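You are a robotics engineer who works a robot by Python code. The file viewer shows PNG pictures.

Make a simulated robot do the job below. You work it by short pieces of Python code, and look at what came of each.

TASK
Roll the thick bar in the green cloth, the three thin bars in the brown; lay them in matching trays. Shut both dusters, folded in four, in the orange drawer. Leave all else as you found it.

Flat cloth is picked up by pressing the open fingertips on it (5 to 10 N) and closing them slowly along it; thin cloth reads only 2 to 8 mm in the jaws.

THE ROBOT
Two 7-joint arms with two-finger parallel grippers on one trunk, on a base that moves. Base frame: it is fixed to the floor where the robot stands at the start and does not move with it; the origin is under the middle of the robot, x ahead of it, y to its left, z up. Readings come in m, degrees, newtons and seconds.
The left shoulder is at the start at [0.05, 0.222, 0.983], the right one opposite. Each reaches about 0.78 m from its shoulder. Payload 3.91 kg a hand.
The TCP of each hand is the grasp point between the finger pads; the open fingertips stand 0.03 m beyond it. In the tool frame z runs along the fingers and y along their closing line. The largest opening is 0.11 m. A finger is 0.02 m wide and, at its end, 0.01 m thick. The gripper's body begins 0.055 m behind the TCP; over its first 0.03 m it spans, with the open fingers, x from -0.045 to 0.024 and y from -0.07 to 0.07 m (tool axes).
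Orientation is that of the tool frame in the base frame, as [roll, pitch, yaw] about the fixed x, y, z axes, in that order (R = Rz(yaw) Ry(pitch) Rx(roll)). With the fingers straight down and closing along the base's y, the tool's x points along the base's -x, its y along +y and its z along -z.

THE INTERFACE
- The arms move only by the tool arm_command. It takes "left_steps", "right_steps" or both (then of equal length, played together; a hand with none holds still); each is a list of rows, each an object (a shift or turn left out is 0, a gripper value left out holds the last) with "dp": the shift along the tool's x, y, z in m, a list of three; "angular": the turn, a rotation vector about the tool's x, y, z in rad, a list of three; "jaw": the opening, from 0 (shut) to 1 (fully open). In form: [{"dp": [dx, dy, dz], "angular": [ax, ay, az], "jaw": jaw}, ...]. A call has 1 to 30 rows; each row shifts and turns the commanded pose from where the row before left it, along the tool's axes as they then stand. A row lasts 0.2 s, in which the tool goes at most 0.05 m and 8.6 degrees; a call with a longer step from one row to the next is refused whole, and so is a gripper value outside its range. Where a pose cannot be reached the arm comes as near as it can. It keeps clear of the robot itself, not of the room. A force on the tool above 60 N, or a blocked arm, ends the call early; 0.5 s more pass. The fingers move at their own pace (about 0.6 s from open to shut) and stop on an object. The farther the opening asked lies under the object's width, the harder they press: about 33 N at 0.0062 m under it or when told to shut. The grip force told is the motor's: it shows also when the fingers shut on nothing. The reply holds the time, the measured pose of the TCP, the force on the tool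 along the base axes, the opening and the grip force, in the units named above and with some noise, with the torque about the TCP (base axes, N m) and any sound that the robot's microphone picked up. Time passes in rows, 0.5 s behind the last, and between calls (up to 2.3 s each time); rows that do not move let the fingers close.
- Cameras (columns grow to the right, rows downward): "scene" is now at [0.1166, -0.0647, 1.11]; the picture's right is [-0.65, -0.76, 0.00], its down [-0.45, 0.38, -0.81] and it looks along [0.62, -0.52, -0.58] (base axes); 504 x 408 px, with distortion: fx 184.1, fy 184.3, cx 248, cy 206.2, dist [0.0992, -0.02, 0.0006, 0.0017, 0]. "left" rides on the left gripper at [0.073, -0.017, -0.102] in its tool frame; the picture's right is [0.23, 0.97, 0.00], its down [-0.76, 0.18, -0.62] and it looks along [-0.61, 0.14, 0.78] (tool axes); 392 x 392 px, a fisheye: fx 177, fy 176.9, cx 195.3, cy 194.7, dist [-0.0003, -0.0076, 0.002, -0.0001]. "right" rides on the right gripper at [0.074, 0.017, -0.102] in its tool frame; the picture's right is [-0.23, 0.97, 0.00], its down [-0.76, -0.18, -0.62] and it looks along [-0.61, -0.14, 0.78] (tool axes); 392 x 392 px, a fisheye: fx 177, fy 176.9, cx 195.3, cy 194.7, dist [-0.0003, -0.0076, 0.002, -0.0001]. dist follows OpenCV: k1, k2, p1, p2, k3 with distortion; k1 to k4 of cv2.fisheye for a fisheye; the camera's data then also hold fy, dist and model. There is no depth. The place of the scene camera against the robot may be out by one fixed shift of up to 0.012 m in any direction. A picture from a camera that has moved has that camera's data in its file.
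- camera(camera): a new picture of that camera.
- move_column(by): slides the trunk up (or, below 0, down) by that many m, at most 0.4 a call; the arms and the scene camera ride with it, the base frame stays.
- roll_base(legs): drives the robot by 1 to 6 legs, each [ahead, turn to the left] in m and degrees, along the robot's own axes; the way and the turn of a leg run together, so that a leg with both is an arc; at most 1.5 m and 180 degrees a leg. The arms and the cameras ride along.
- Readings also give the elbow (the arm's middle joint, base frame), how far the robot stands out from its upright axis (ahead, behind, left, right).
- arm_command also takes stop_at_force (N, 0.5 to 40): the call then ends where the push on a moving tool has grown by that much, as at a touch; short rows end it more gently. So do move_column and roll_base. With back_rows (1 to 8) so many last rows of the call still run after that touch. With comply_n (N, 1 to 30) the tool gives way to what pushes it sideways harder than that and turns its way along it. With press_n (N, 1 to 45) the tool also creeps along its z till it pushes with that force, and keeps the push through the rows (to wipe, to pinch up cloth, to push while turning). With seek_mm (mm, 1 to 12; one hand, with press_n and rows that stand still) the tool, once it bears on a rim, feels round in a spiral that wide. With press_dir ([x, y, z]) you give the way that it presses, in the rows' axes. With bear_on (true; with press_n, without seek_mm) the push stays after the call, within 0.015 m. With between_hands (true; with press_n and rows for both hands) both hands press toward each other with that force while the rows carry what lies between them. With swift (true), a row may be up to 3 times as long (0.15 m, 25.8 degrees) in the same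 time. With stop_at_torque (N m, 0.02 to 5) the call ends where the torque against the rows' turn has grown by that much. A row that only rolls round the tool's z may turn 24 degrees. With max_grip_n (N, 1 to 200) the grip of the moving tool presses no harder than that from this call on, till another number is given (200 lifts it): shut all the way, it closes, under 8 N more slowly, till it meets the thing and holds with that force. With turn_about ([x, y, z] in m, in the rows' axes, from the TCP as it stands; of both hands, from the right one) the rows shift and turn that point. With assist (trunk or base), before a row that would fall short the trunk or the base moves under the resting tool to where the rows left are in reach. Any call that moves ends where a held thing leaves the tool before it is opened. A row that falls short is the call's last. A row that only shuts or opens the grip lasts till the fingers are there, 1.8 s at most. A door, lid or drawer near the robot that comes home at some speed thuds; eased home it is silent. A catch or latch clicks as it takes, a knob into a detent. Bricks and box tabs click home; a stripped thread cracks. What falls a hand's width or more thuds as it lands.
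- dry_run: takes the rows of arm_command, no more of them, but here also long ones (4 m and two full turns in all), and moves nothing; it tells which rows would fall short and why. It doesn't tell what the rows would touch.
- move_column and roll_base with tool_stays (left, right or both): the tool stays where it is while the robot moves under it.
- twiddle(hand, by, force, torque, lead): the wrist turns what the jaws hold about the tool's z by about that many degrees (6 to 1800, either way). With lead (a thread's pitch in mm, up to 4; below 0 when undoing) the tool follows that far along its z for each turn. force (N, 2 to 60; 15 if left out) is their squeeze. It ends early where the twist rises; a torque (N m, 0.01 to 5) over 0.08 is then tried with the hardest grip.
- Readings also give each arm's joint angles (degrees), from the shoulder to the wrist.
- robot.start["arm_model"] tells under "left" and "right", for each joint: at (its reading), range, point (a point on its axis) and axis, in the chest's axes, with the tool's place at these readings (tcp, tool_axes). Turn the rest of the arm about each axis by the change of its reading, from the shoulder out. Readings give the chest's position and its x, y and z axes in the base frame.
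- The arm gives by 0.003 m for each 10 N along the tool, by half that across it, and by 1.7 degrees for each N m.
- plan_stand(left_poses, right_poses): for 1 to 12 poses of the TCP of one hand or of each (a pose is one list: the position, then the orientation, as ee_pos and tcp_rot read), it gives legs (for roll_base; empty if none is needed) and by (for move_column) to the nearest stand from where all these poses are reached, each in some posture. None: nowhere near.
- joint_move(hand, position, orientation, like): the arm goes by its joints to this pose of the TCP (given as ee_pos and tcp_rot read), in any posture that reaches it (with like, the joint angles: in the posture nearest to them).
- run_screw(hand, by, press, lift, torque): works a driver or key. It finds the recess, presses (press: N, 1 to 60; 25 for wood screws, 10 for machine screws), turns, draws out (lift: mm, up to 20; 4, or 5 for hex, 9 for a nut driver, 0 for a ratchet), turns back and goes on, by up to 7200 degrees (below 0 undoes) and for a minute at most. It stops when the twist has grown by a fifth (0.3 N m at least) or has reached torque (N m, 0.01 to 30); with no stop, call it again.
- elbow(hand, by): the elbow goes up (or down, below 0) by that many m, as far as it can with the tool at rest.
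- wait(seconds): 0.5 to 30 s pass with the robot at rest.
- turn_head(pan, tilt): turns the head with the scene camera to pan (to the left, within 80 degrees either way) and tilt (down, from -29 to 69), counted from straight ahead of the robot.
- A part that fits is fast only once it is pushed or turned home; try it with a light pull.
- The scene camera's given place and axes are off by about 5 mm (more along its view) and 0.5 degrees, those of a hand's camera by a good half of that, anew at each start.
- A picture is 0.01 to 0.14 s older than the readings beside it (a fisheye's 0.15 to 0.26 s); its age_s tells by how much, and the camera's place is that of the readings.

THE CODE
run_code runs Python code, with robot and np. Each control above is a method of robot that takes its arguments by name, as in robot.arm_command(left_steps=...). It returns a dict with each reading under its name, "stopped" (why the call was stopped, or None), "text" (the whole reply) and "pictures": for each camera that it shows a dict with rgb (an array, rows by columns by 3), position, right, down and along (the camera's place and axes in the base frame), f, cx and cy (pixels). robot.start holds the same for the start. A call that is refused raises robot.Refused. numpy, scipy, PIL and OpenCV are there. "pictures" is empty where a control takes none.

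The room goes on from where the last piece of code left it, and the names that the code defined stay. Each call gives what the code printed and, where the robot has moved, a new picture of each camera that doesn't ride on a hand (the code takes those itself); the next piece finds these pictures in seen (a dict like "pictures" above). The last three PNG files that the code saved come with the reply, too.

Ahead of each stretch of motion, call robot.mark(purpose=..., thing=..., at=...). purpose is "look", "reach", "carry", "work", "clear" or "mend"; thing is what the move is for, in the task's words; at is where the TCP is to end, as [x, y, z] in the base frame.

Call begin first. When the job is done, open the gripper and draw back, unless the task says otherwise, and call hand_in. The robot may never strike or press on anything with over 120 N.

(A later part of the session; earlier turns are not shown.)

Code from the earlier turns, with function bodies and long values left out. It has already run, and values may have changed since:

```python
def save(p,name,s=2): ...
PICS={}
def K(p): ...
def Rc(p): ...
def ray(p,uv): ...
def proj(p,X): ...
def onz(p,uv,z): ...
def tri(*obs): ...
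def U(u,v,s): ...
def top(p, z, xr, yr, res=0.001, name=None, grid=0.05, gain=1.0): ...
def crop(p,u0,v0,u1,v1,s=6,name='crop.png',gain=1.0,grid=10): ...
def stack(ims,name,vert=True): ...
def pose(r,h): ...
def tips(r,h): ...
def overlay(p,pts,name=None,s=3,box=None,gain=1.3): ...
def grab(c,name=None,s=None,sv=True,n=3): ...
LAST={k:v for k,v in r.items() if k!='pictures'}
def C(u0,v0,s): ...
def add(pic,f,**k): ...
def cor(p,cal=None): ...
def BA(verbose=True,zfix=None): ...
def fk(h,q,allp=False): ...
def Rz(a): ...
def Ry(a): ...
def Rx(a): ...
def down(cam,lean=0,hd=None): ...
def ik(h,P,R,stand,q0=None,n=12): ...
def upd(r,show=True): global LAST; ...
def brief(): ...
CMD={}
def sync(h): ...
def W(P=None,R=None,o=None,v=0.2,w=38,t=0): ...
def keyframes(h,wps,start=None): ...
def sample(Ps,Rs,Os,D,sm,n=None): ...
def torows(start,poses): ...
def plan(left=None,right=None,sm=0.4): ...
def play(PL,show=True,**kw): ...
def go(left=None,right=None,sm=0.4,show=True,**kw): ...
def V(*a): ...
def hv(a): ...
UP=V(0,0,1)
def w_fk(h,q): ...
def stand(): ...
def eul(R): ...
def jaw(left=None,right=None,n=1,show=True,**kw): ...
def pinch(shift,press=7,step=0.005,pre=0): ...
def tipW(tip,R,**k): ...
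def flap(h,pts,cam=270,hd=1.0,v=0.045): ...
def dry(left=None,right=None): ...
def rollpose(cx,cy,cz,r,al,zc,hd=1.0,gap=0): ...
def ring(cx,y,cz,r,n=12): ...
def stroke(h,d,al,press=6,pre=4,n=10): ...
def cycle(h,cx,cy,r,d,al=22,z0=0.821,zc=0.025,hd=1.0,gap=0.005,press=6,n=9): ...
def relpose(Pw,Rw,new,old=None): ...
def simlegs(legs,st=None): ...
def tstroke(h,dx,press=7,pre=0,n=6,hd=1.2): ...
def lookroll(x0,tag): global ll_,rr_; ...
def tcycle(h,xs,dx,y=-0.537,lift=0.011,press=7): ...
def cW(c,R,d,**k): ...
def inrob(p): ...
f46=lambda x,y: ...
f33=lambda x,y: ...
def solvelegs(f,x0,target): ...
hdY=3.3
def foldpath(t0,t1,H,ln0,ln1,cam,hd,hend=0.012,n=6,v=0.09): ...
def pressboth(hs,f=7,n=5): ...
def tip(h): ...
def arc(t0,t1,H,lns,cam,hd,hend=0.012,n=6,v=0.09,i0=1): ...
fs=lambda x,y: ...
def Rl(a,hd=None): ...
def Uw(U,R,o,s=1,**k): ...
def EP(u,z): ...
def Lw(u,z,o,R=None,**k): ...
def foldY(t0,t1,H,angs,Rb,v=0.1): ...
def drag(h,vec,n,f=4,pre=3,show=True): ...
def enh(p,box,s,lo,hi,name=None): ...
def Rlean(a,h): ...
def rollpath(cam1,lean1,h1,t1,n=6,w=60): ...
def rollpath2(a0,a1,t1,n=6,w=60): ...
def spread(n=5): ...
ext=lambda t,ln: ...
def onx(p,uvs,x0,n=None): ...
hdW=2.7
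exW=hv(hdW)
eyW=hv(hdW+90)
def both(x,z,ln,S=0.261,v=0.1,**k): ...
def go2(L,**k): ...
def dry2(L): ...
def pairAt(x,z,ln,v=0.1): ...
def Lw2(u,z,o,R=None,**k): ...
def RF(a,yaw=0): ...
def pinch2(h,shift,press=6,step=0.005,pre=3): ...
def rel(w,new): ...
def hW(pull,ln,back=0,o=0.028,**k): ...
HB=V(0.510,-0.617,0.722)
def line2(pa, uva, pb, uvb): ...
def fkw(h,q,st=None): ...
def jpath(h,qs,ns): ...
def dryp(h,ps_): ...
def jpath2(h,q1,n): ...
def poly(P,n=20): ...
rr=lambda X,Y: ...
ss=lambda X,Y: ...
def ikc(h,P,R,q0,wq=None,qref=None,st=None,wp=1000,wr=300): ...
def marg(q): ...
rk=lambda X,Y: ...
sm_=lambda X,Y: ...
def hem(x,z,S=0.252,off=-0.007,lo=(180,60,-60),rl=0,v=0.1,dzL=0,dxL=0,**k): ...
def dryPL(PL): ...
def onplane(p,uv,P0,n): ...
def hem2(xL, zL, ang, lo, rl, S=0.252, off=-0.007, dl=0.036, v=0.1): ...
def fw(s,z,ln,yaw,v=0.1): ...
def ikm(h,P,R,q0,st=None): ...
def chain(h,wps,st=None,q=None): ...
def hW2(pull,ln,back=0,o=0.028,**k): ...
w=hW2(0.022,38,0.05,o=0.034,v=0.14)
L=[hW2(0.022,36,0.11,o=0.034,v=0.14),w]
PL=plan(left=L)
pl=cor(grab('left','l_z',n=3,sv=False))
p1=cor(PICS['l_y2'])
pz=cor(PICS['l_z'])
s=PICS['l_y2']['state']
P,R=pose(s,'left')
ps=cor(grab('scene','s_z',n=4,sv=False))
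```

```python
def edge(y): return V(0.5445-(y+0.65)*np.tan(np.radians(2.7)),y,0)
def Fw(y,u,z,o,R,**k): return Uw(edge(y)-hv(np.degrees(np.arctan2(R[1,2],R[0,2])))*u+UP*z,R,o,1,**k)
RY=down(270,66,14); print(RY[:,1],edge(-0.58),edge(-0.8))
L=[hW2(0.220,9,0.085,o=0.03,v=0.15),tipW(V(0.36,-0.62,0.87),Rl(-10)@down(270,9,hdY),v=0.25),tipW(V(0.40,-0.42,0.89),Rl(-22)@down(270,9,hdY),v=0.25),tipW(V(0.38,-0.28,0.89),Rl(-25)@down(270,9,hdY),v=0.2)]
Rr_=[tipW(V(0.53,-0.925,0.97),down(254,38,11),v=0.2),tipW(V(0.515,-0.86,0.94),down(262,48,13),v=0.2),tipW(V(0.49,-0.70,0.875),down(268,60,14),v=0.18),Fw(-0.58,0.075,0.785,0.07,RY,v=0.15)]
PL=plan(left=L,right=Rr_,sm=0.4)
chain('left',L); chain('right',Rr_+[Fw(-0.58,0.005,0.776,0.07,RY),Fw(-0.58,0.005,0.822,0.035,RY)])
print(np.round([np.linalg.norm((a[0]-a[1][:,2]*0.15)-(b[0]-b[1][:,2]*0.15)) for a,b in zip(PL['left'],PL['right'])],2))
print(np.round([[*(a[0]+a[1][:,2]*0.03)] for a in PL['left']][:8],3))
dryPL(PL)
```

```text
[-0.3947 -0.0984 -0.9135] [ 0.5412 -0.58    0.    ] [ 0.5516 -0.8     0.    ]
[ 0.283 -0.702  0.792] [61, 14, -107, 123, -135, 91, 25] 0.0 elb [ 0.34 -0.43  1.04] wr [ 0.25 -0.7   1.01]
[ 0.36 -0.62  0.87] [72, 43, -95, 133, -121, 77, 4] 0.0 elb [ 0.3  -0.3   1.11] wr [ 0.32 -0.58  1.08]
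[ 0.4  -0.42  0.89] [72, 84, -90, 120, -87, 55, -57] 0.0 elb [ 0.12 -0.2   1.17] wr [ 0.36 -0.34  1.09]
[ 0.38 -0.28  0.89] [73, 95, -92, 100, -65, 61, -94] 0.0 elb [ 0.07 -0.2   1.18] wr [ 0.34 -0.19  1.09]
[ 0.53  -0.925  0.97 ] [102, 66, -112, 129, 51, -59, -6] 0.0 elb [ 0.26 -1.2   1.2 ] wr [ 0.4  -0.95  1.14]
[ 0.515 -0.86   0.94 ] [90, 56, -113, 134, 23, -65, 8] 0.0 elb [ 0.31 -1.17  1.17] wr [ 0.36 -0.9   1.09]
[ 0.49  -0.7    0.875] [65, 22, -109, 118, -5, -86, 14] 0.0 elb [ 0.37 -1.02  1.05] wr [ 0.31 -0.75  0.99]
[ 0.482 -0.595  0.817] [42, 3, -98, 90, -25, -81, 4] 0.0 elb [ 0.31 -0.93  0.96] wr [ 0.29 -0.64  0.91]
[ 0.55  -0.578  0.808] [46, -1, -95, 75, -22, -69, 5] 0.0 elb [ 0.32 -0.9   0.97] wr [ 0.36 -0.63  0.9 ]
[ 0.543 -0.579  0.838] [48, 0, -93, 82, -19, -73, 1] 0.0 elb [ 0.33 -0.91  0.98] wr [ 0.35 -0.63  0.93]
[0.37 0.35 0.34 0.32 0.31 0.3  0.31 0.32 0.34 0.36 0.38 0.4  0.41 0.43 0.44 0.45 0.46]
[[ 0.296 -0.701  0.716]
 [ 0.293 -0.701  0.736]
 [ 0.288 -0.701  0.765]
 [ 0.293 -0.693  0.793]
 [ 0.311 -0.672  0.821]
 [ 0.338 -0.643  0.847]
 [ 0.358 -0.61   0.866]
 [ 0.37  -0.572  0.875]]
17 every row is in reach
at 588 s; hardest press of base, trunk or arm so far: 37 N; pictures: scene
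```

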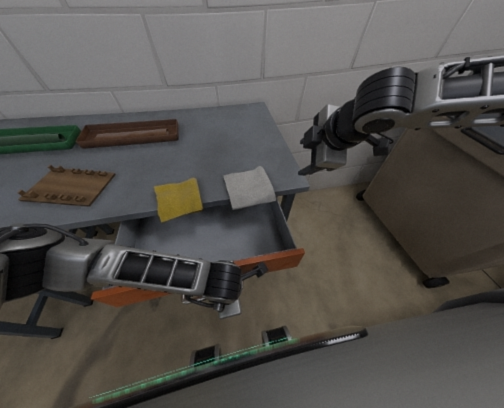

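```python
robot.mark(purpose='reach',thing='yellow duster',at=Rr_[-1]['P'].tolist())
jaw(left=0.029,show=False,max_grip_n=200)
PL=plan(left=L,right=Rr_,sm=0.4); play(PL)
pr=cor(grab('right','r_aa',n=4,sv=False)); crop(pr,100,20,300,230,5,None,1.1).save('c.png')
```

```text
t 593.2 stopped: None base [0.0497, -0.7233, 3.0] chest 1.1831
  left [0.3773, -0.2672, 0.9164] [-171.1, -24.8, -86.6] F [0.4, 0.3, 0.0] open 0.0298 grip 0.0 q [72, 94, -92, 99, -65, 61, -93] elb [0.071, -0.199, 1.183]
  right [0.4571, -0.6005, 0.8282] [-114.1, 0.0, -76.0] F [-1.0, 0.7, 3.8] open 0.0698 grip 0.0 q [61, -3, -119, 90, -7, -86, 24] elb [0.364, -0.892, 1.031]
  >> left joints allow a turn about the tool's z of: [70.0, -260.0]
  >> right joints allow a turn about the tool's z of: [190.0, -220.0]
  >> hardest press of base, trunk or arm so far: 37 N
  >> stops so far: 2, the hardest at 67 N
at 593 s; hardest press of base, trunk or arm so far: 37 N; pictures: scene, c.png
```

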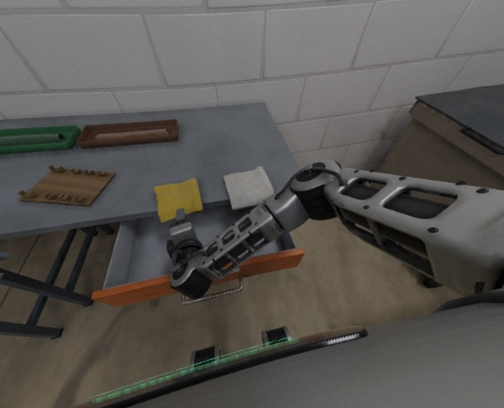

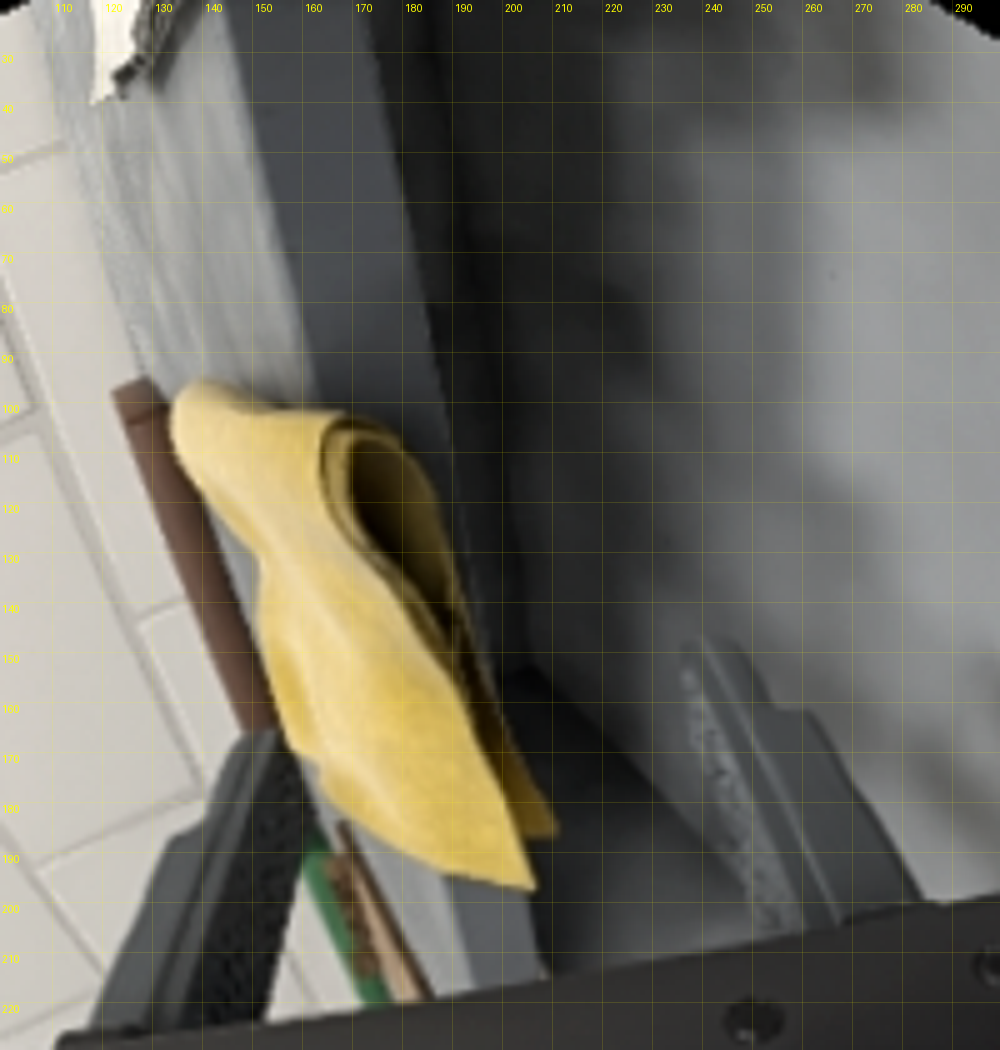

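```python
pl=cor(grab('left','l_aa',n=4,sv=False)); pr=cor(grab('right','r_aa',n=6,sv=False))
uv=proj(pl,[V(0.51,-0.55,0.81)])[0].astype(int); print(uv)
a=crop(pl,uv[0]-55,max(0,uv[1]-45),uv[0]+45,uv[1]+55,8,None,1.2); b=crop(pr,150,95,230,205,8,None,1.5)
stack([a,b],'c.png',False)
print('edge',onz(pr,[(150,50),(161,95),(191,205)],0.82),pr['position'])
```

```text
[177   0]
edge [[ 0.533  -0.6934  0.82  ]
 [ 0.533  -0.6489  0.82  ]
 [ 0.5247 -0.4857  0.82  ]] [ 0.3741 -0.6989  0.8557]
at 593 s; hardest press of base, trunk or arm so far: 37 N; pictures: c.png
```

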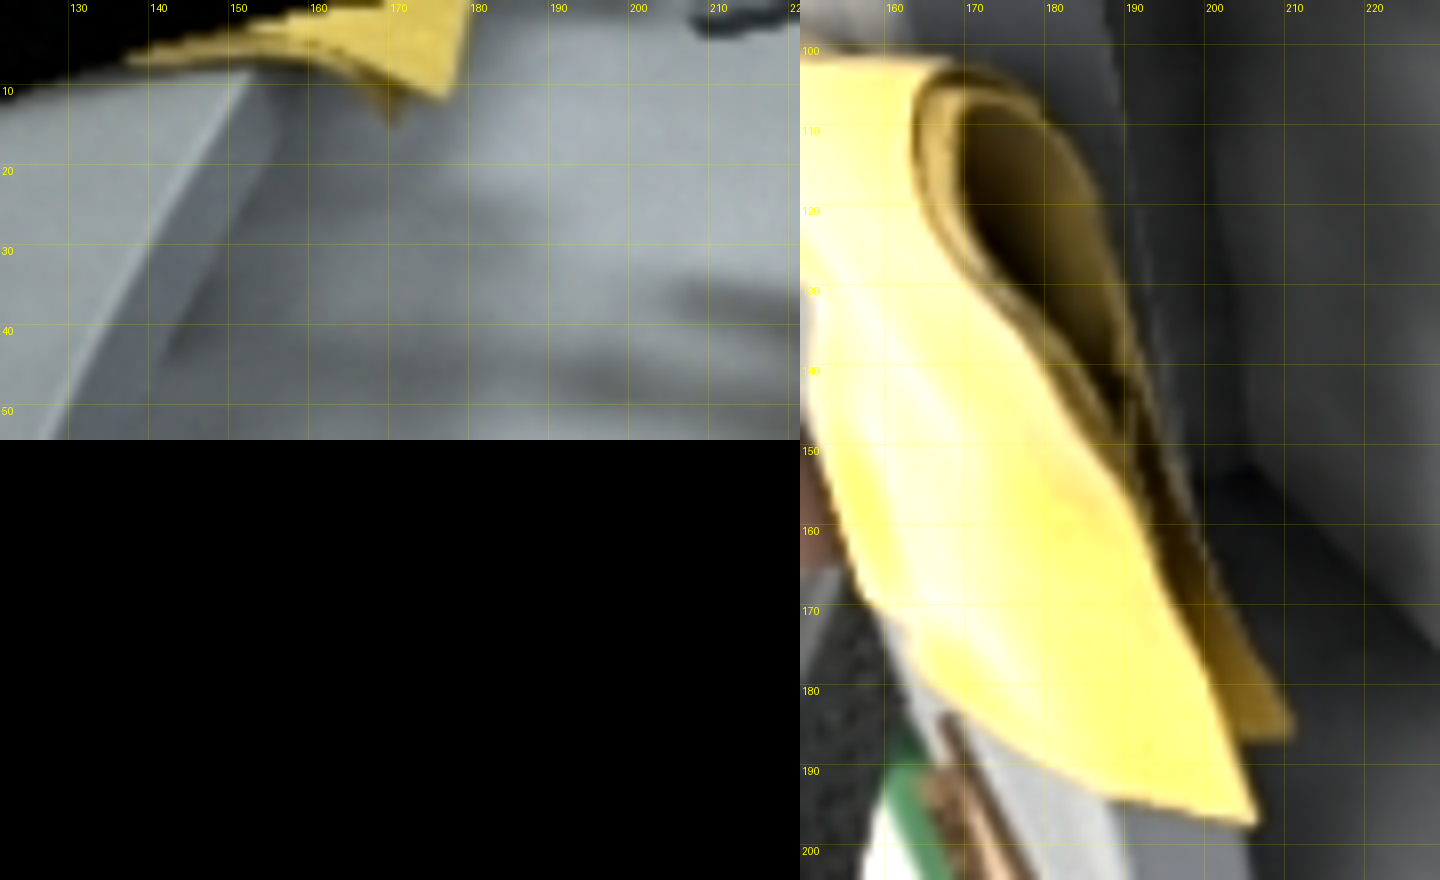

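```python
print('top',tri((pl,(177,11.5)),(pr,(206.5,197.5)))); print('low',tri((pl,(170.5,15)),(pr,(211,186))))
print('edge L',onz(pl,[(152.5,9),(141,30),(128.5,53)],0.82),pl['position'])
print([np.round(edge(y),4) for y in (-0.5,-0.44)])
for uv in [(191,140),(196,158),(200,168)]:
    d=ray(pr,uv)[0]; print(uv,[np.round(pr['position']+d*(x-pr['position'][0])/d[0],3).tolist() for x in (0.505,0.515,0.525)])
```

```text
top (array([ 0.5   , -0.5216,  0.8044]), [array([0.2, 0.2]), array([-0.3, -0.1])])
low (array([ 0.5138, -0.5221,  0.7907]), [array([0.4, 0.4]), array([-0.8, -0.3])])
edge L [[ 0.5364 -0.509   0.82  ]
 [ 0.532  -0.4559  0.82  ]
 [ 0.5312 -0.4083  0.82  ]] [ 0.3783 -0.2914  1.0412]
[array([ 0.5374, -0.5   ,  0.    ]), array([ 0.5346, -0.44  ,  0.    ])]
(191, 140) [[0.505, -0.607, 0.809], [0.515, -0.6, 0.806], [0.525, -0.593, 0.802]]
(196, 158) [[0.505, -0.584, 0.807], [0.515, -0.575, 0.804], [0.525, -0.567, 0.8]]
(200, 168) [[0.505, -0.569, 0.805], [0.515, -0.559, 0.801], [0.525, -0.549, 0.797]]
at 593 s; hardest press of base, trunk or arm so far: 37 N; pictures: none, as the robot has not moved
```

```python
Rr_=[Fw(-0.58,0.035,0.777,0.07,RY,v=0.08),Fw(-0.58,0.0055,0.782,0.07,RY,v=0.06),Fw(-0.58,0.005,0.805,0.05,RY,v=0.05),Fw(-0.58,0.0045,0.822,0.034,RY,v=0.04)]
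PL=plan(right=Rr_,sm=0.3)
print(np.round([[(edge(-0.58)-(P+R[:,2]*0.03+R[:,1]*o/2))[0],(P+R[:,2]*0.03+R[:,1]*o/2)[2],o] for P,R,o in PL['right']],3).T)
if dryPL(PL):
    robot.mark(purpose='reach',thing='yellow duster',at=Rr_[-1]['P'].tolist())
    play(PL)
    pr=cor(grab('right','r_ab',n=3,sv=False)); crop(pr,130,70,260,230,6,'c.png',1.1)
```

```text
[[0.068 0.056 0.042 0.03  0.019 0.009 0.005 0.005 0.004 0.004]
 [0.784 0.782 0.779 0.778 0.78  0.783 0.793 0.807 0.818 0.822]
 [0.07  0.07  0.07  0.07  0.07  0.069 0.061 0.048 0.038 0.034]]
10 every row is in reach
t 595.5 stopped: None base [0.0497, -0.7233, 3.0] chest 1.1833
  left [0.3773, -0.2676, 0.9165] [-171.1, -24.8, -86.6] F [0.5, -0.6, -0.1] open 0.0298 grip 0.1 q [72, 94, -92, 99, -65, 61, -93] elb [0.071, -0.199, 1.183]
  right [0.5183, -0.586, 0.8489] [-114.2, -0.2, -75.9] F [-3.2, 1.2, 1.6] open 0.0346 grip 1.8 q [65, -4, -115, 82, -3, -76, 21] elb [0.375, -0.887, 1.052]
  >> right joints allow a turn about the tool's z of: [190.0, -220.0]
  >> hardest press of base, trunk or arm so far: 37 N
  >> stops so far: 2, the hardest at 67 N
at 596 s; hardest press of base, trunk or arm so far: 37 N; pictures: scene, c.png
```

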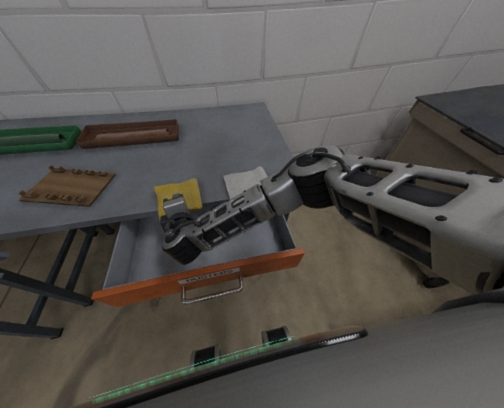

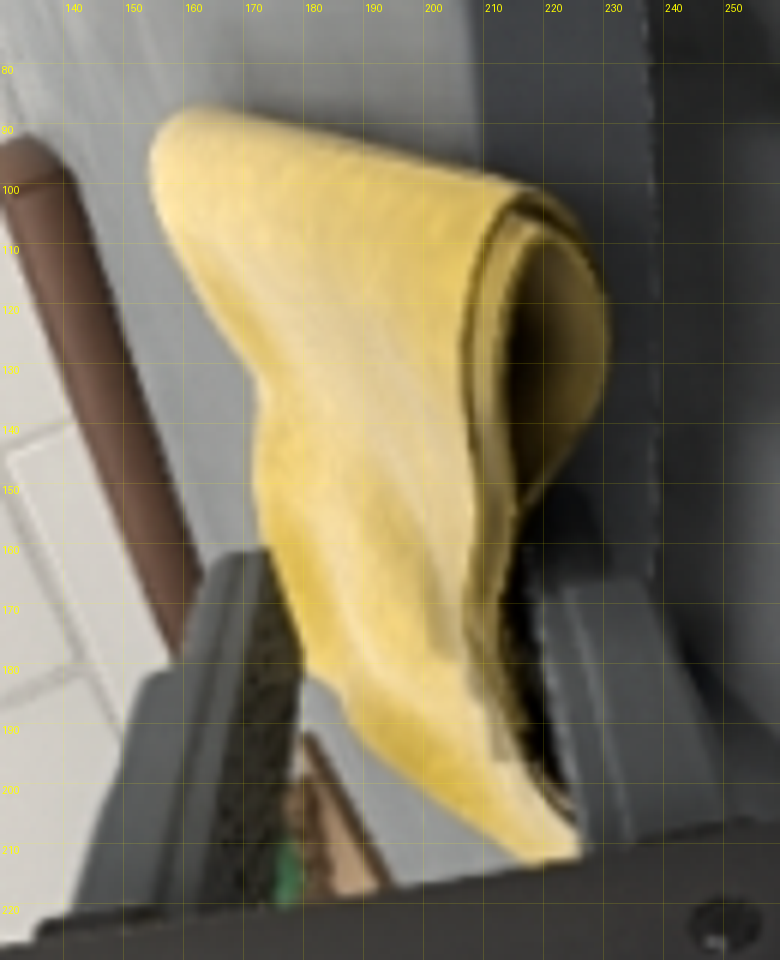

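```python
jaw(right=0)
pr=cor(grab('right','r_ac',n=4,sv=False)); pl=cor(grab('left','l_ac',n=3,sv=False))
stack([crop(pr,135,70,250,225,7,None,1.25),crop(pl,110,0,230,60,6,None,1.2)],'c.png',False)
```

```text
t 596.3 stopped: None base [0.0497, -0.7233, 3.0] chest 1.1832
  left [0.3775, -0.2676, 0.9163] [-171.2, -24.8, -86.6] F [0.8, -0.5, -1.1] open 0.0298 grip 0.0 q [72, 94, -92, 99, -65, 61, -93] elb [0.071, -0.199, 1.183]
  right [0.5197, -0.5863, 0.8491] [-114.1, -0.2, -76.0] F [-2.1, 1.3, 2.6] open 0.0041 grip 33.3 q [65, -4, -115, 82, -3, -76, 21] elb [0.375, -0.887, 1.053]
  >> right joints allow a turn about the tool's z of: [190.0, -220.0]
  >> hardest press of base, trunk or arm so far: 37 N
  >> stops so far: 2, the hardest at 67 N
at 596 s; hardest press of base, trunk or arm so far: 37 N; pictures: scene, c.png
```

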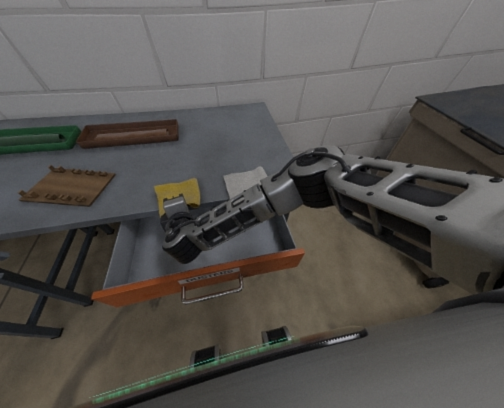

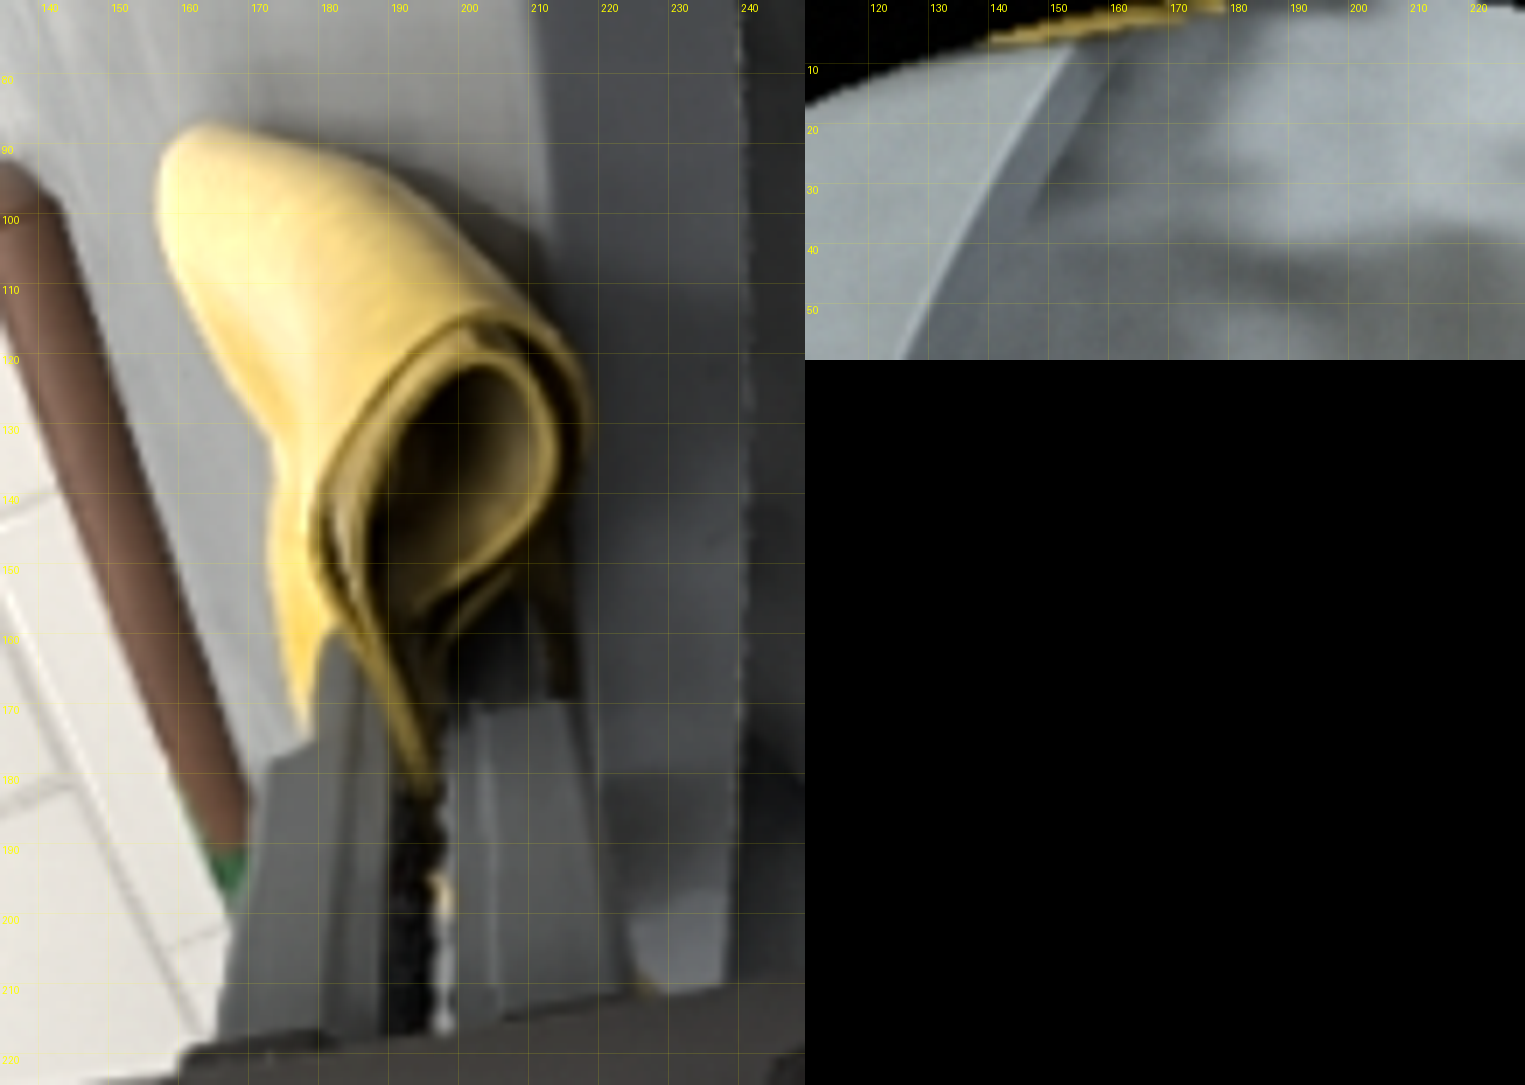

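```python
def lay(x,y,z,ln,v=0.1,o=None,**k): return tipW(V(x-(y+0.58)*0.047,y,z),Rl(ln,hdW)@down(180,0,hdW),v=v,o=o,**k)
A1=[tipW(V(0.535,-0.58,0.885),down(270,48,14),v=0.1,w=30),tipW(V(0.50,-0.565,0.94),Rl(8)@down(245,24,11),v=0.1,w=34),tipW(V(0.455,-0.52,0.935),Rl(22)@down(200,4,5),v=0.1,w=34),lay(0.445,-0.485,0.86,28,v=0.1,w=34)]
A2=[lay(0.445,-0.48,0.80,30,0.08),lay(0.445,-0.50,0.765,33,0.07),lay(0.445,-0.545,0.728,37,0.07),lay(0.445,-0.582,0.706,40,0.06)]
chain('right',A1+A2)
PL=plan(right=A1,sm=0.5); dryPL(PL); dryPL(plan(right=A1+A2,sm=0.5))
```

```text
[ 0.535 -0.58   0.885] [74, -1, -102, 90, 24, -77, 4] 0.0 elb [ 0.39 -0.9   1.1 ] wr [ 0.38 -0.62  1.03]
[ 0.5   -0.565  0.94 ] [72, -2, -80, 88, 49, -87, 14] 0.0 elb [ 0.39 -0.89  1.1 ] wr [ 0.41 -0.61  1.14]
[ 0.455 -0.52   0.935] [61, -8, -64, 80, 56, -88, 53] 0.0 elb [ 0.37 -0.87  1.05] wr [ 0.44 -0.6   1.14]
[ 0.441 -0.485  0.86 ] [61, -8, -78, 70, 65, -67, 73] 0.0 elb [ 0.36 -0.87  1.04] wr [ 0.45 -0.59  1.05]
[ 0.44 -0.48  0.8 ] [60, -9, -88, 63, 71, -54, 69] 0.0 elb [ 0.36 -0.86  1.04] wr [ 0.45 -0.59  0.99]
[ 0.441 -0.5    0.765] [55, -5, -89, 63, 71, -48, 65] 0.0 elb [ 0.35 -0.88  1.02] wr [ 0.45 -0.62  0.95]
[ 0.443 -0.545  0.728] [50, 4, -88, 67, 74, -41, 56] 0.0 elb [ 0.34 -0.93  0.99] wr [ 0.45 -0.68  0.9 ]
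[ 0.445 -0.582  0.706] [46, 10, -86, 68, 79, -38, 46] 0.0 elb [ 0.33 -0.96  0.98] wr [ 0.45 -0.72  0.87]
25 every row is in reach
39 every row is in reach
at 596 s; hardest press of base, trunk or arm so far: 37 N; pictures: scene
```

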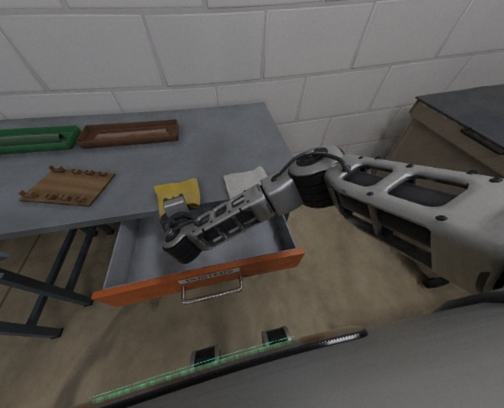

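```python
robot.mark(purpose='carry',thing='yellow duster',at=A2[-1]['P'].tolist())
play(PL)
pr=cor(grab('right','r_ad',n=2,sv=False)); pl=cor(grab('left','l_ad',n=2,sv=False)); ps=cor(grab('scene','s_ad',n=3,sv=False))
stack([crop(pr,90,20,300,230,4,None,1.15),crop(ps,90,160,200,300,6,None,1.6)],'c.png',False); save(pl,'d.png',2)
```

```text
t 601.7 stopped: None base [0.0497, -0.7233, 3.0] chest 1.182
  left [0.3774, -0.2675, 0.9163] [-171.2, -24.8, -86.6] F [1.2, 1.7, -1.8] open 0.0298 grip 0.1 q [72, 94, -92, 99, -65, 62, -93] elb [0.071, -0.199, 1.181]
  right [0.4428, -0.4984, 0.8856] [151.8, 0.0, -177.4] F [3.0, -2.4, -2.6] open 0.0041 grip 32.7 q [50, -12, -64, 70, 51, -76, 67] elb [0.335, -0.85, 1.005]
  >> right joints allow a turn about the tool's z of: [100.0, -250.0]
  >> hardest press of base, trunk or arm so far: 37 N
  >> stops so far: 2, the hardest at 67 N
at 603 s; hardest press of base, trunk or arm so far: 37 N; pictures: scene, c.png, d.png
```

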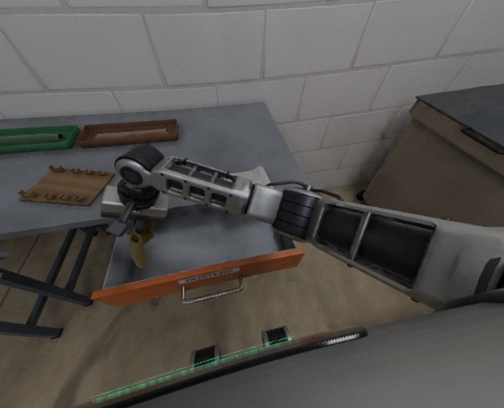

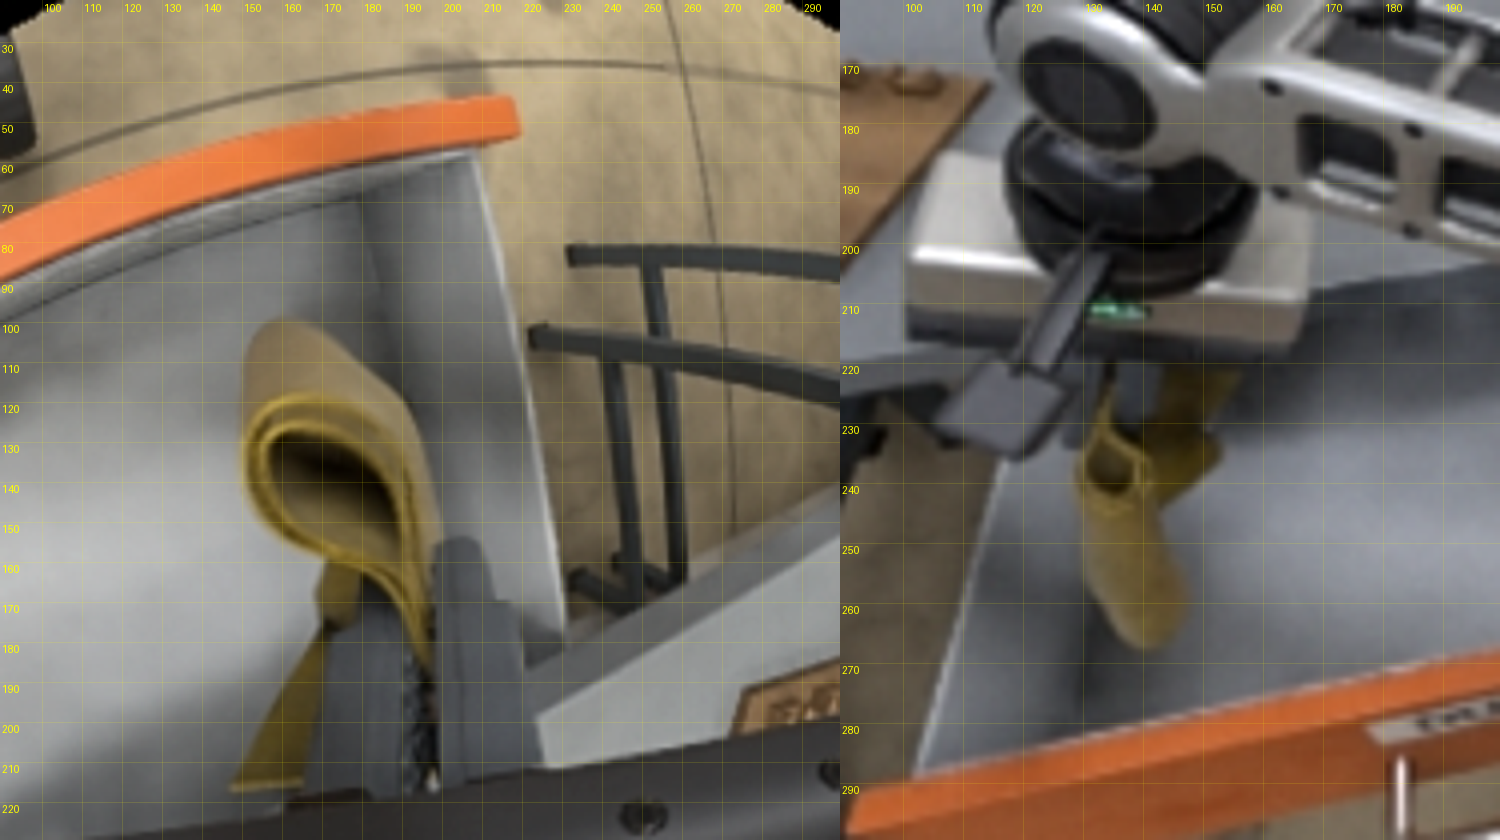

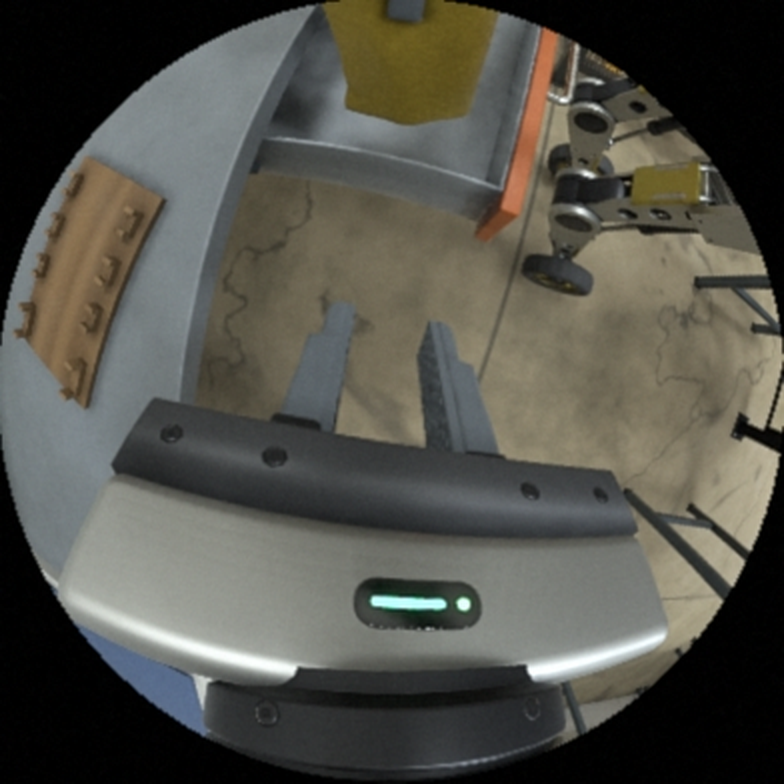

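```python
pr=cor(grab('right','r_ad',n=4,sv=False)); pl=cor(grab('left','l_ad',n=4,sv=False)); ps=cor(grab('scene','s_ad',n=8,sv=False))
stack([crop(pr,135,90,235,225,7,None,1.5),crop(ps,115,210,170,280,12,None,2.2)],'c.png',False); crop(pl,150,0,270,80,9,'d.png',1.8)
print(tip('right'),pl['position'],pr['position'],ps['position'])
```

```text
[ 0.4405 -0.485   0.86  ] [ 0.3784 -0.2918  1.0411] [ 0.3702 -0.5383  0.9873] [ 0.1642 -0.7329  1.2741]
at 603 s; hardest press of base, trunk or arm so far: 37 N; pictures: c.png, d.png
```

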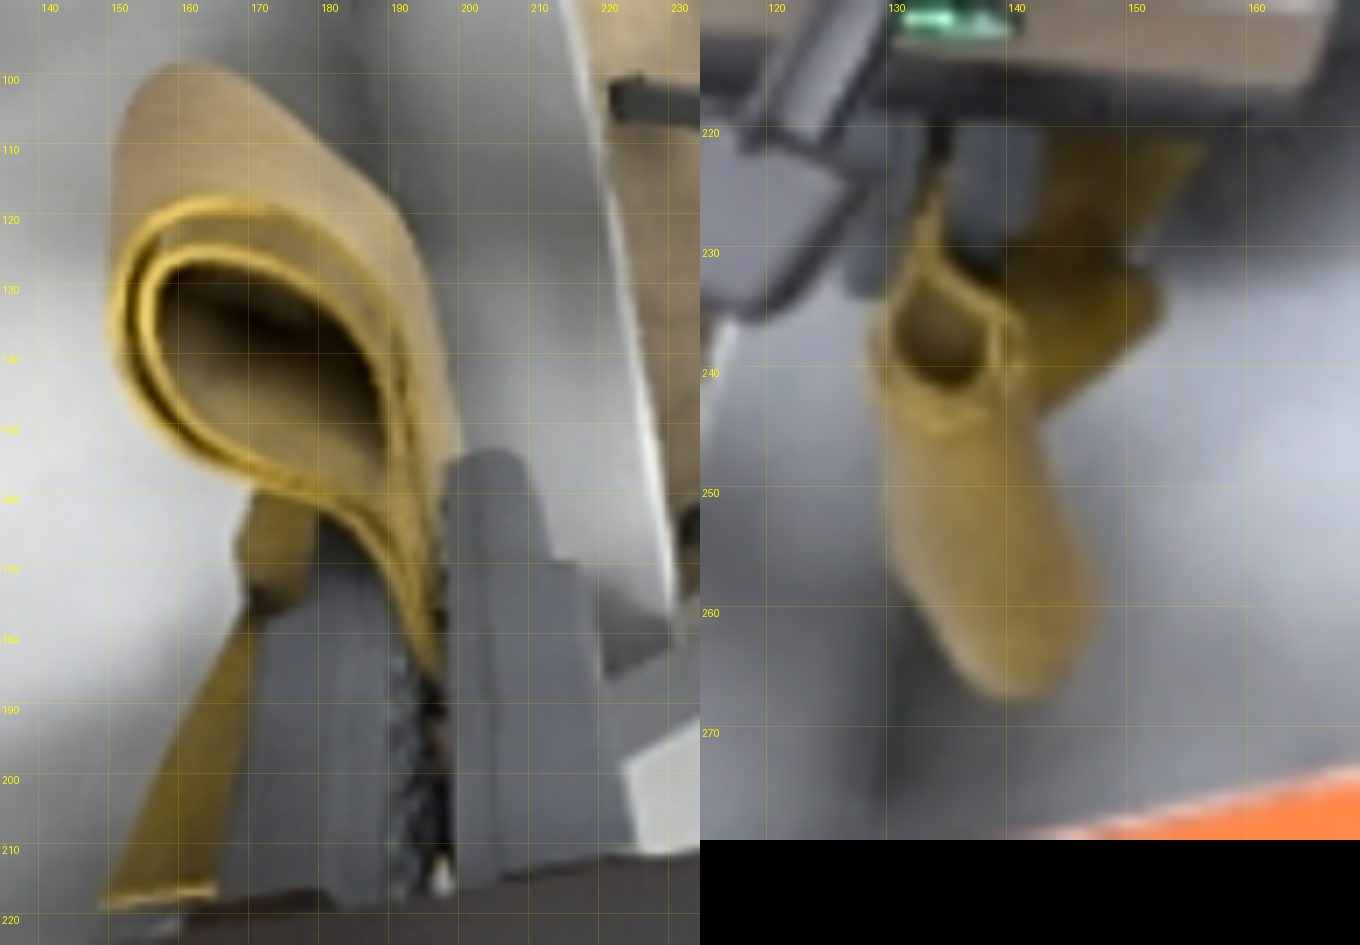

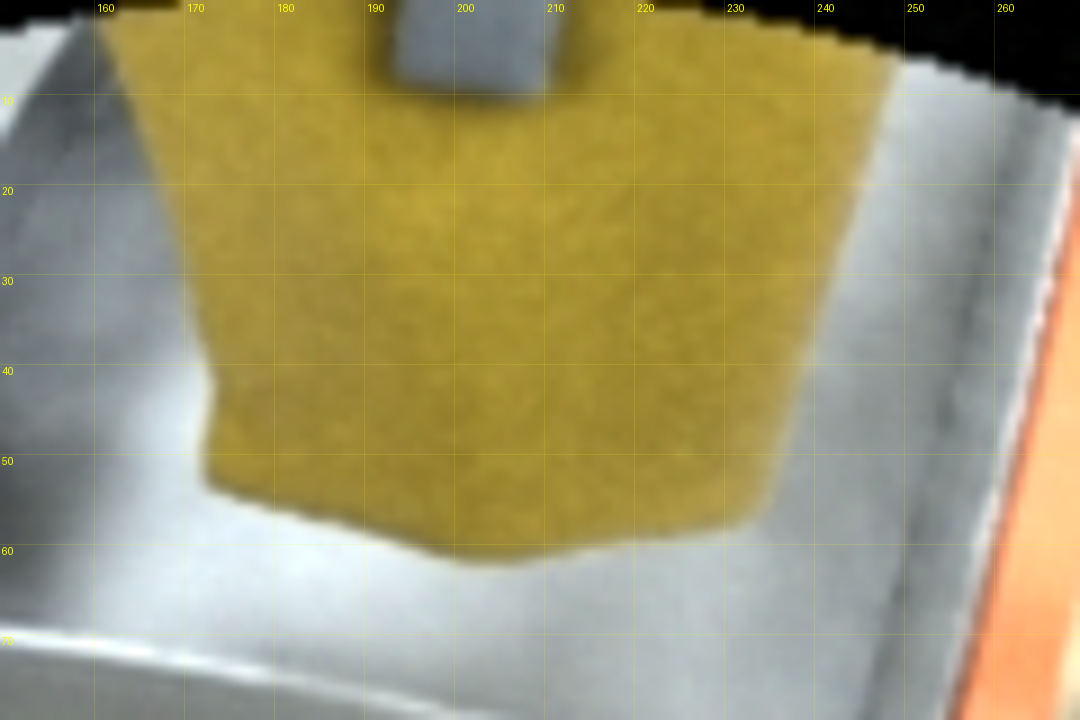

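```python
print('near foot',tri((pl,(234,57)),(ps,(141,267)),(pr,(161,99))))
print('far foot a',tri((ps,(153.5,235)),(pr,(168,168)))); print('far foot b',tri((pl,(172.5,53)),(ps,(153.5,235))))
print('far top',tri((ps,(157.5,221)),(pr,(149,219))))
print('floor corner',onz(pr,[(180,68)],0.685),'wall top',onz(pl,[(150,69),(200,79)],0.775))
plf=cor(PICS['l_ad']); print(tri((pr,(180,68)),(pl,(247,75))))
```

```text
near foot (array([ 0.3863, -0.4745,  0.7666]), [array([-0.7, -0.4]), array([-0.4,  0.5]), array([-0.4, -0.1])])
far foot a (array([ 0.4839, -0.4894,  0.7625]), [array([-0.1,  0.2]), array([-0. ,  0.3])])
far foot b (array([ 0.5037, -0.4726,  0.7268]), [array([-1.1, -0.7]), array([-0.1,  0.8])])
far top (array([ 0.4617, -0.5424,  0.8694]), [array([-0.4, -1.3]), array([-2.4, -3.5])])
floor corner [[ 0.3453 -0.4036  0.685 ]] wall top [[ 0.5071 -0.4048  0.775 ]
 [ 0.4221 -0.4069  0.775 ]]
(array([ 0.354 , -0.4433,  0.7738]), [array([0.2, 1. ]), array([0.8, 0.3])])
at 603 s; hardest press of base, trunk or arm so far: 37 N; pictures: none, as the robot has not moved
```

```python
A2=[lay(0.445,-0.483,0.80,30,0.08),lay(0.445,-0.502,0.768,34,0.07),lay(0.445,-0.548,0.732,39,0.07),lay(0.445,-0.578,0.708,43,0.05)]
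PL=plan(right=A2,sm=0.4)
if dryPL(PL): play(PL)
pr=cor(grab('right','r_ae',n=2,sv=False)); pl=cor(grab('left','l_ae',n=2,sv=False)); ps=cor(grab('scene','s_ae',n=3,sv=False))
stack([crop(pr,90,20,300,230,4,None,1.3),crop(pl,140,0,280,110,6,None,1.5)],'c.png',False)
```

```text
17 every row is in reach
t 606.6 stopped: None base [0.0497, -0.7233, 3.0] chest 1.1827
  left [0.3775, -0.2675, 0.9163] [-171.2, -24.8, -86.6] F [0.9, -0.6, -0.7] open 0.0298 grip 0.1 q [72, 94, -92, 99, -65, 61, -93] elb [0.071, -0.199, 1.182]
  right [0.4477, -0.5983, 0.7289] [137.1, -0.1, -177.1] F [3.8, -2.3, -1.8] open 0.0041 grip 33.1 q [31, 6, -60, 67, 65, -50, 35] elb [0.276, -0.945, 0.934]
  >> right joints allow a turn about the tool's z of: [150.0, -210.0]
  >> hardest press of base, trunk or arm so far: 37 N
  >> stops so far: 2, the hardest at 67 N
at 607 s; hardest press of base, trunk or arm so far: 37 N; pictures: scene, c.png
```

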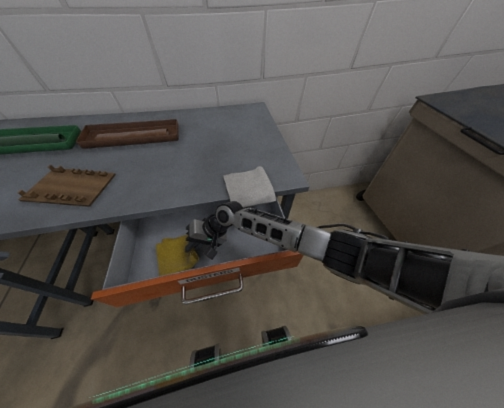

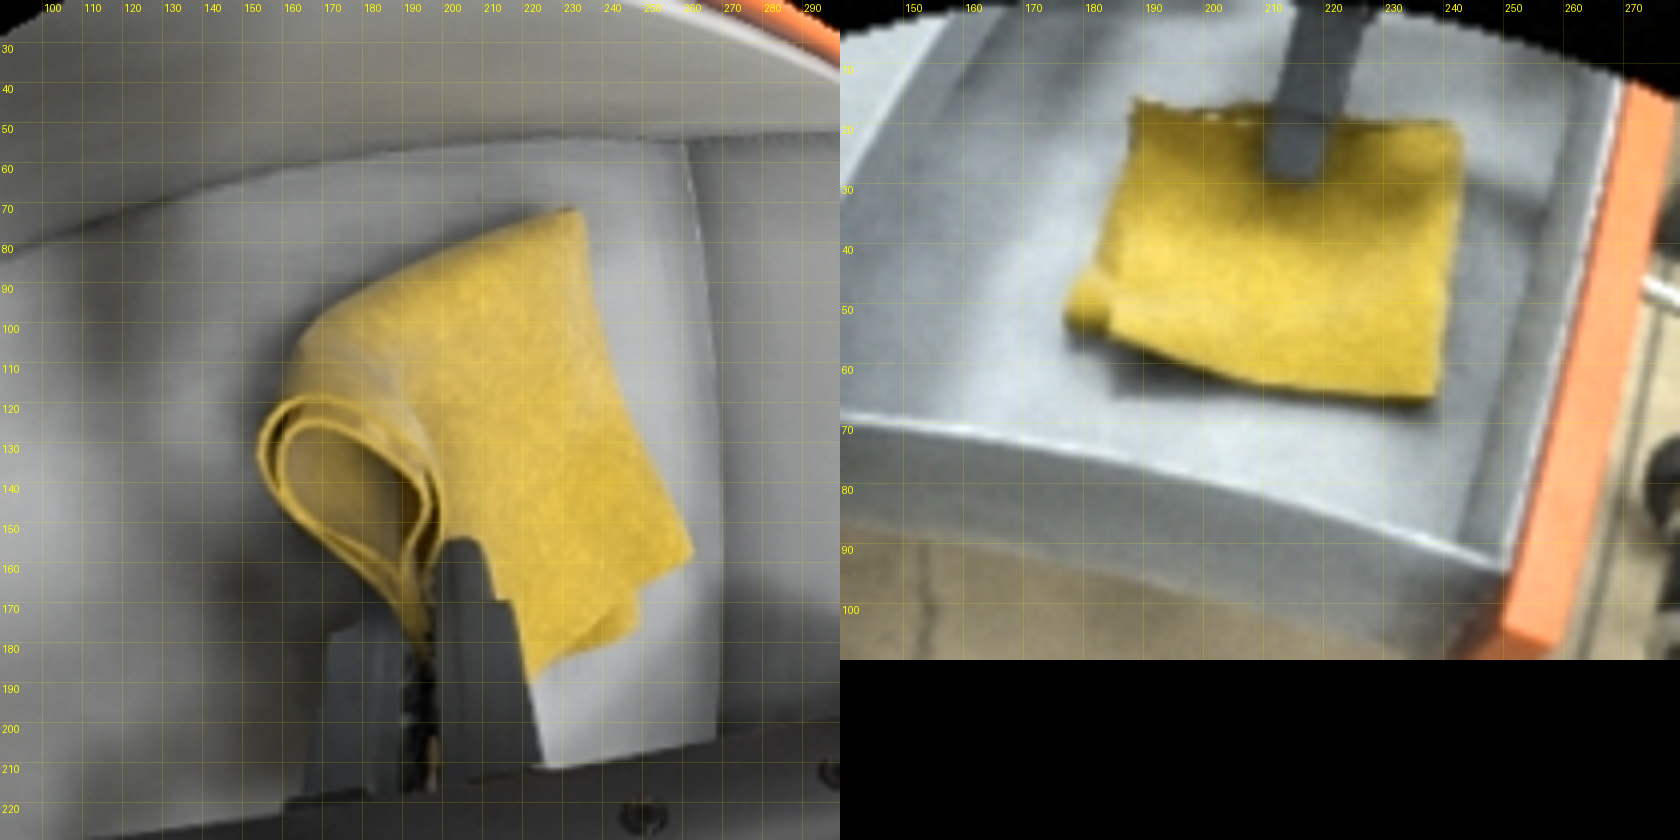

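```python
Rf=CMD['right'][1]; yu=Rf[:,1]*np.sign(Rf[2,1]); t1=tip('right')+yu*0.015
RW=down(270,66,7)
Rr_=[tipW(t1,Rf,o=0.034,t=0.6),tipW(t1-eyW*0.04+UP*0.008,Rf,v=0.06),tipW(V(0.445,-0.645,0.80),Rl(32)@down(190,6,4),v=0.14,w=42,o=0.05),tipW(V(0.455,-0.73,0.845),Rl(12)@down(238,38,6),v=0.16,w=42,o=0.07),Fw(-0.80,0.075,0.785,0.07,RW,v=0.14,w=42)]
PL=plan(right=Rr_,sm=0.3)
def clear_drawer(PLh,hand='right'):
    # smallest clearance of gripper points to the drawer front, its right wall and the bench slab
    out=[]
    for P,R,o in PLh:
        pts=[P+R@V(x,y,z) for x in(-.01,.01) for y in (-o/2-.01,o/2+.01) for z in (0.03,0)]+[P+R@V(x,y,z) for x in(-.045,.024) for y in (-.07,-.035,0,.035,.07) for z in (-0.055,-0.085,-0.11)]+[P+R@V(x,y,z) for x in (.055,.10) for y in (-.005,.04) for z in (-.095,-.14)]+[P+R@V(.05*np.cos(a),.05*np.sin(a),z) for a in np.arange(0,6.28,.785) for z in (-.14,-.19,-.23)]
        pts=np.array(pts); u=(pts-HB)@exW; v=(pts-HB)@eyW; z=pts[:,2]
        def box(u0,u1,v0,v1,z0,z1): return np.min(np.sqrt(np.maximum(0,np.maximum(u0-u,u-u1))**2+np.maximum(0,np.maximum(v0-v,v-v1))**2+np.maximum(0,np.maximum(z0-z,z-z1))**2))
        out.append([box(-0.18,-0.158,-0.31,0.255,0.66,0.787),box(-0.16,0.2,-0.29,-0.275,0.66,0.777),box(0.033,0.6,-0.39,1,0.79,0.82),z.min()-0.685])
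    return np.round(np.min(out,0),3)
print(clear_drawer(PL['right'])); chain('right',Rr_)
dryPL(PL)
```

```text
[0.01  0.055 0.048 0.015]
[ 0.444 -0.567  0.718] [32, 5, -61, 68, 63, -51, 38] 0.0 elb [ 0.28 -0.94  0.93] wr [ 0.45 -0.72  0.88]
[ 0.446 -0.607  0.726] [31, 12, -59, 75, 65, -53, 37] 0.0 elb [ 0.27 -0.98  0.93] wr [ 0.45 -0.76  0.89]
[ 0.445 -0.645  0.8  ] [36, 20, -61, 98, 51, -68, 50] 0.0 elb [ 0.29 -1.01  0.96] wr [ 0.43 -0.76  0.99]
[ 0.455 -0.73   0.845] [45, 31, -83, 123, 11, -81, 31] 0.0 elb [ 0.31 -1.07  1.  ] wr [ 0.32 -0.78  1.01]
[ 0.491 -0.807  0.817] [46, 39, -105, 115, -29, -79, 15] 0.0 elb [ 0.29 -1.1   1.01] wr [ 0.29 -0.83  0.91]
25 every row is in reach
at 607 s; hardest press of base, trunk or arm so far: 37 N; pictures: scene
```

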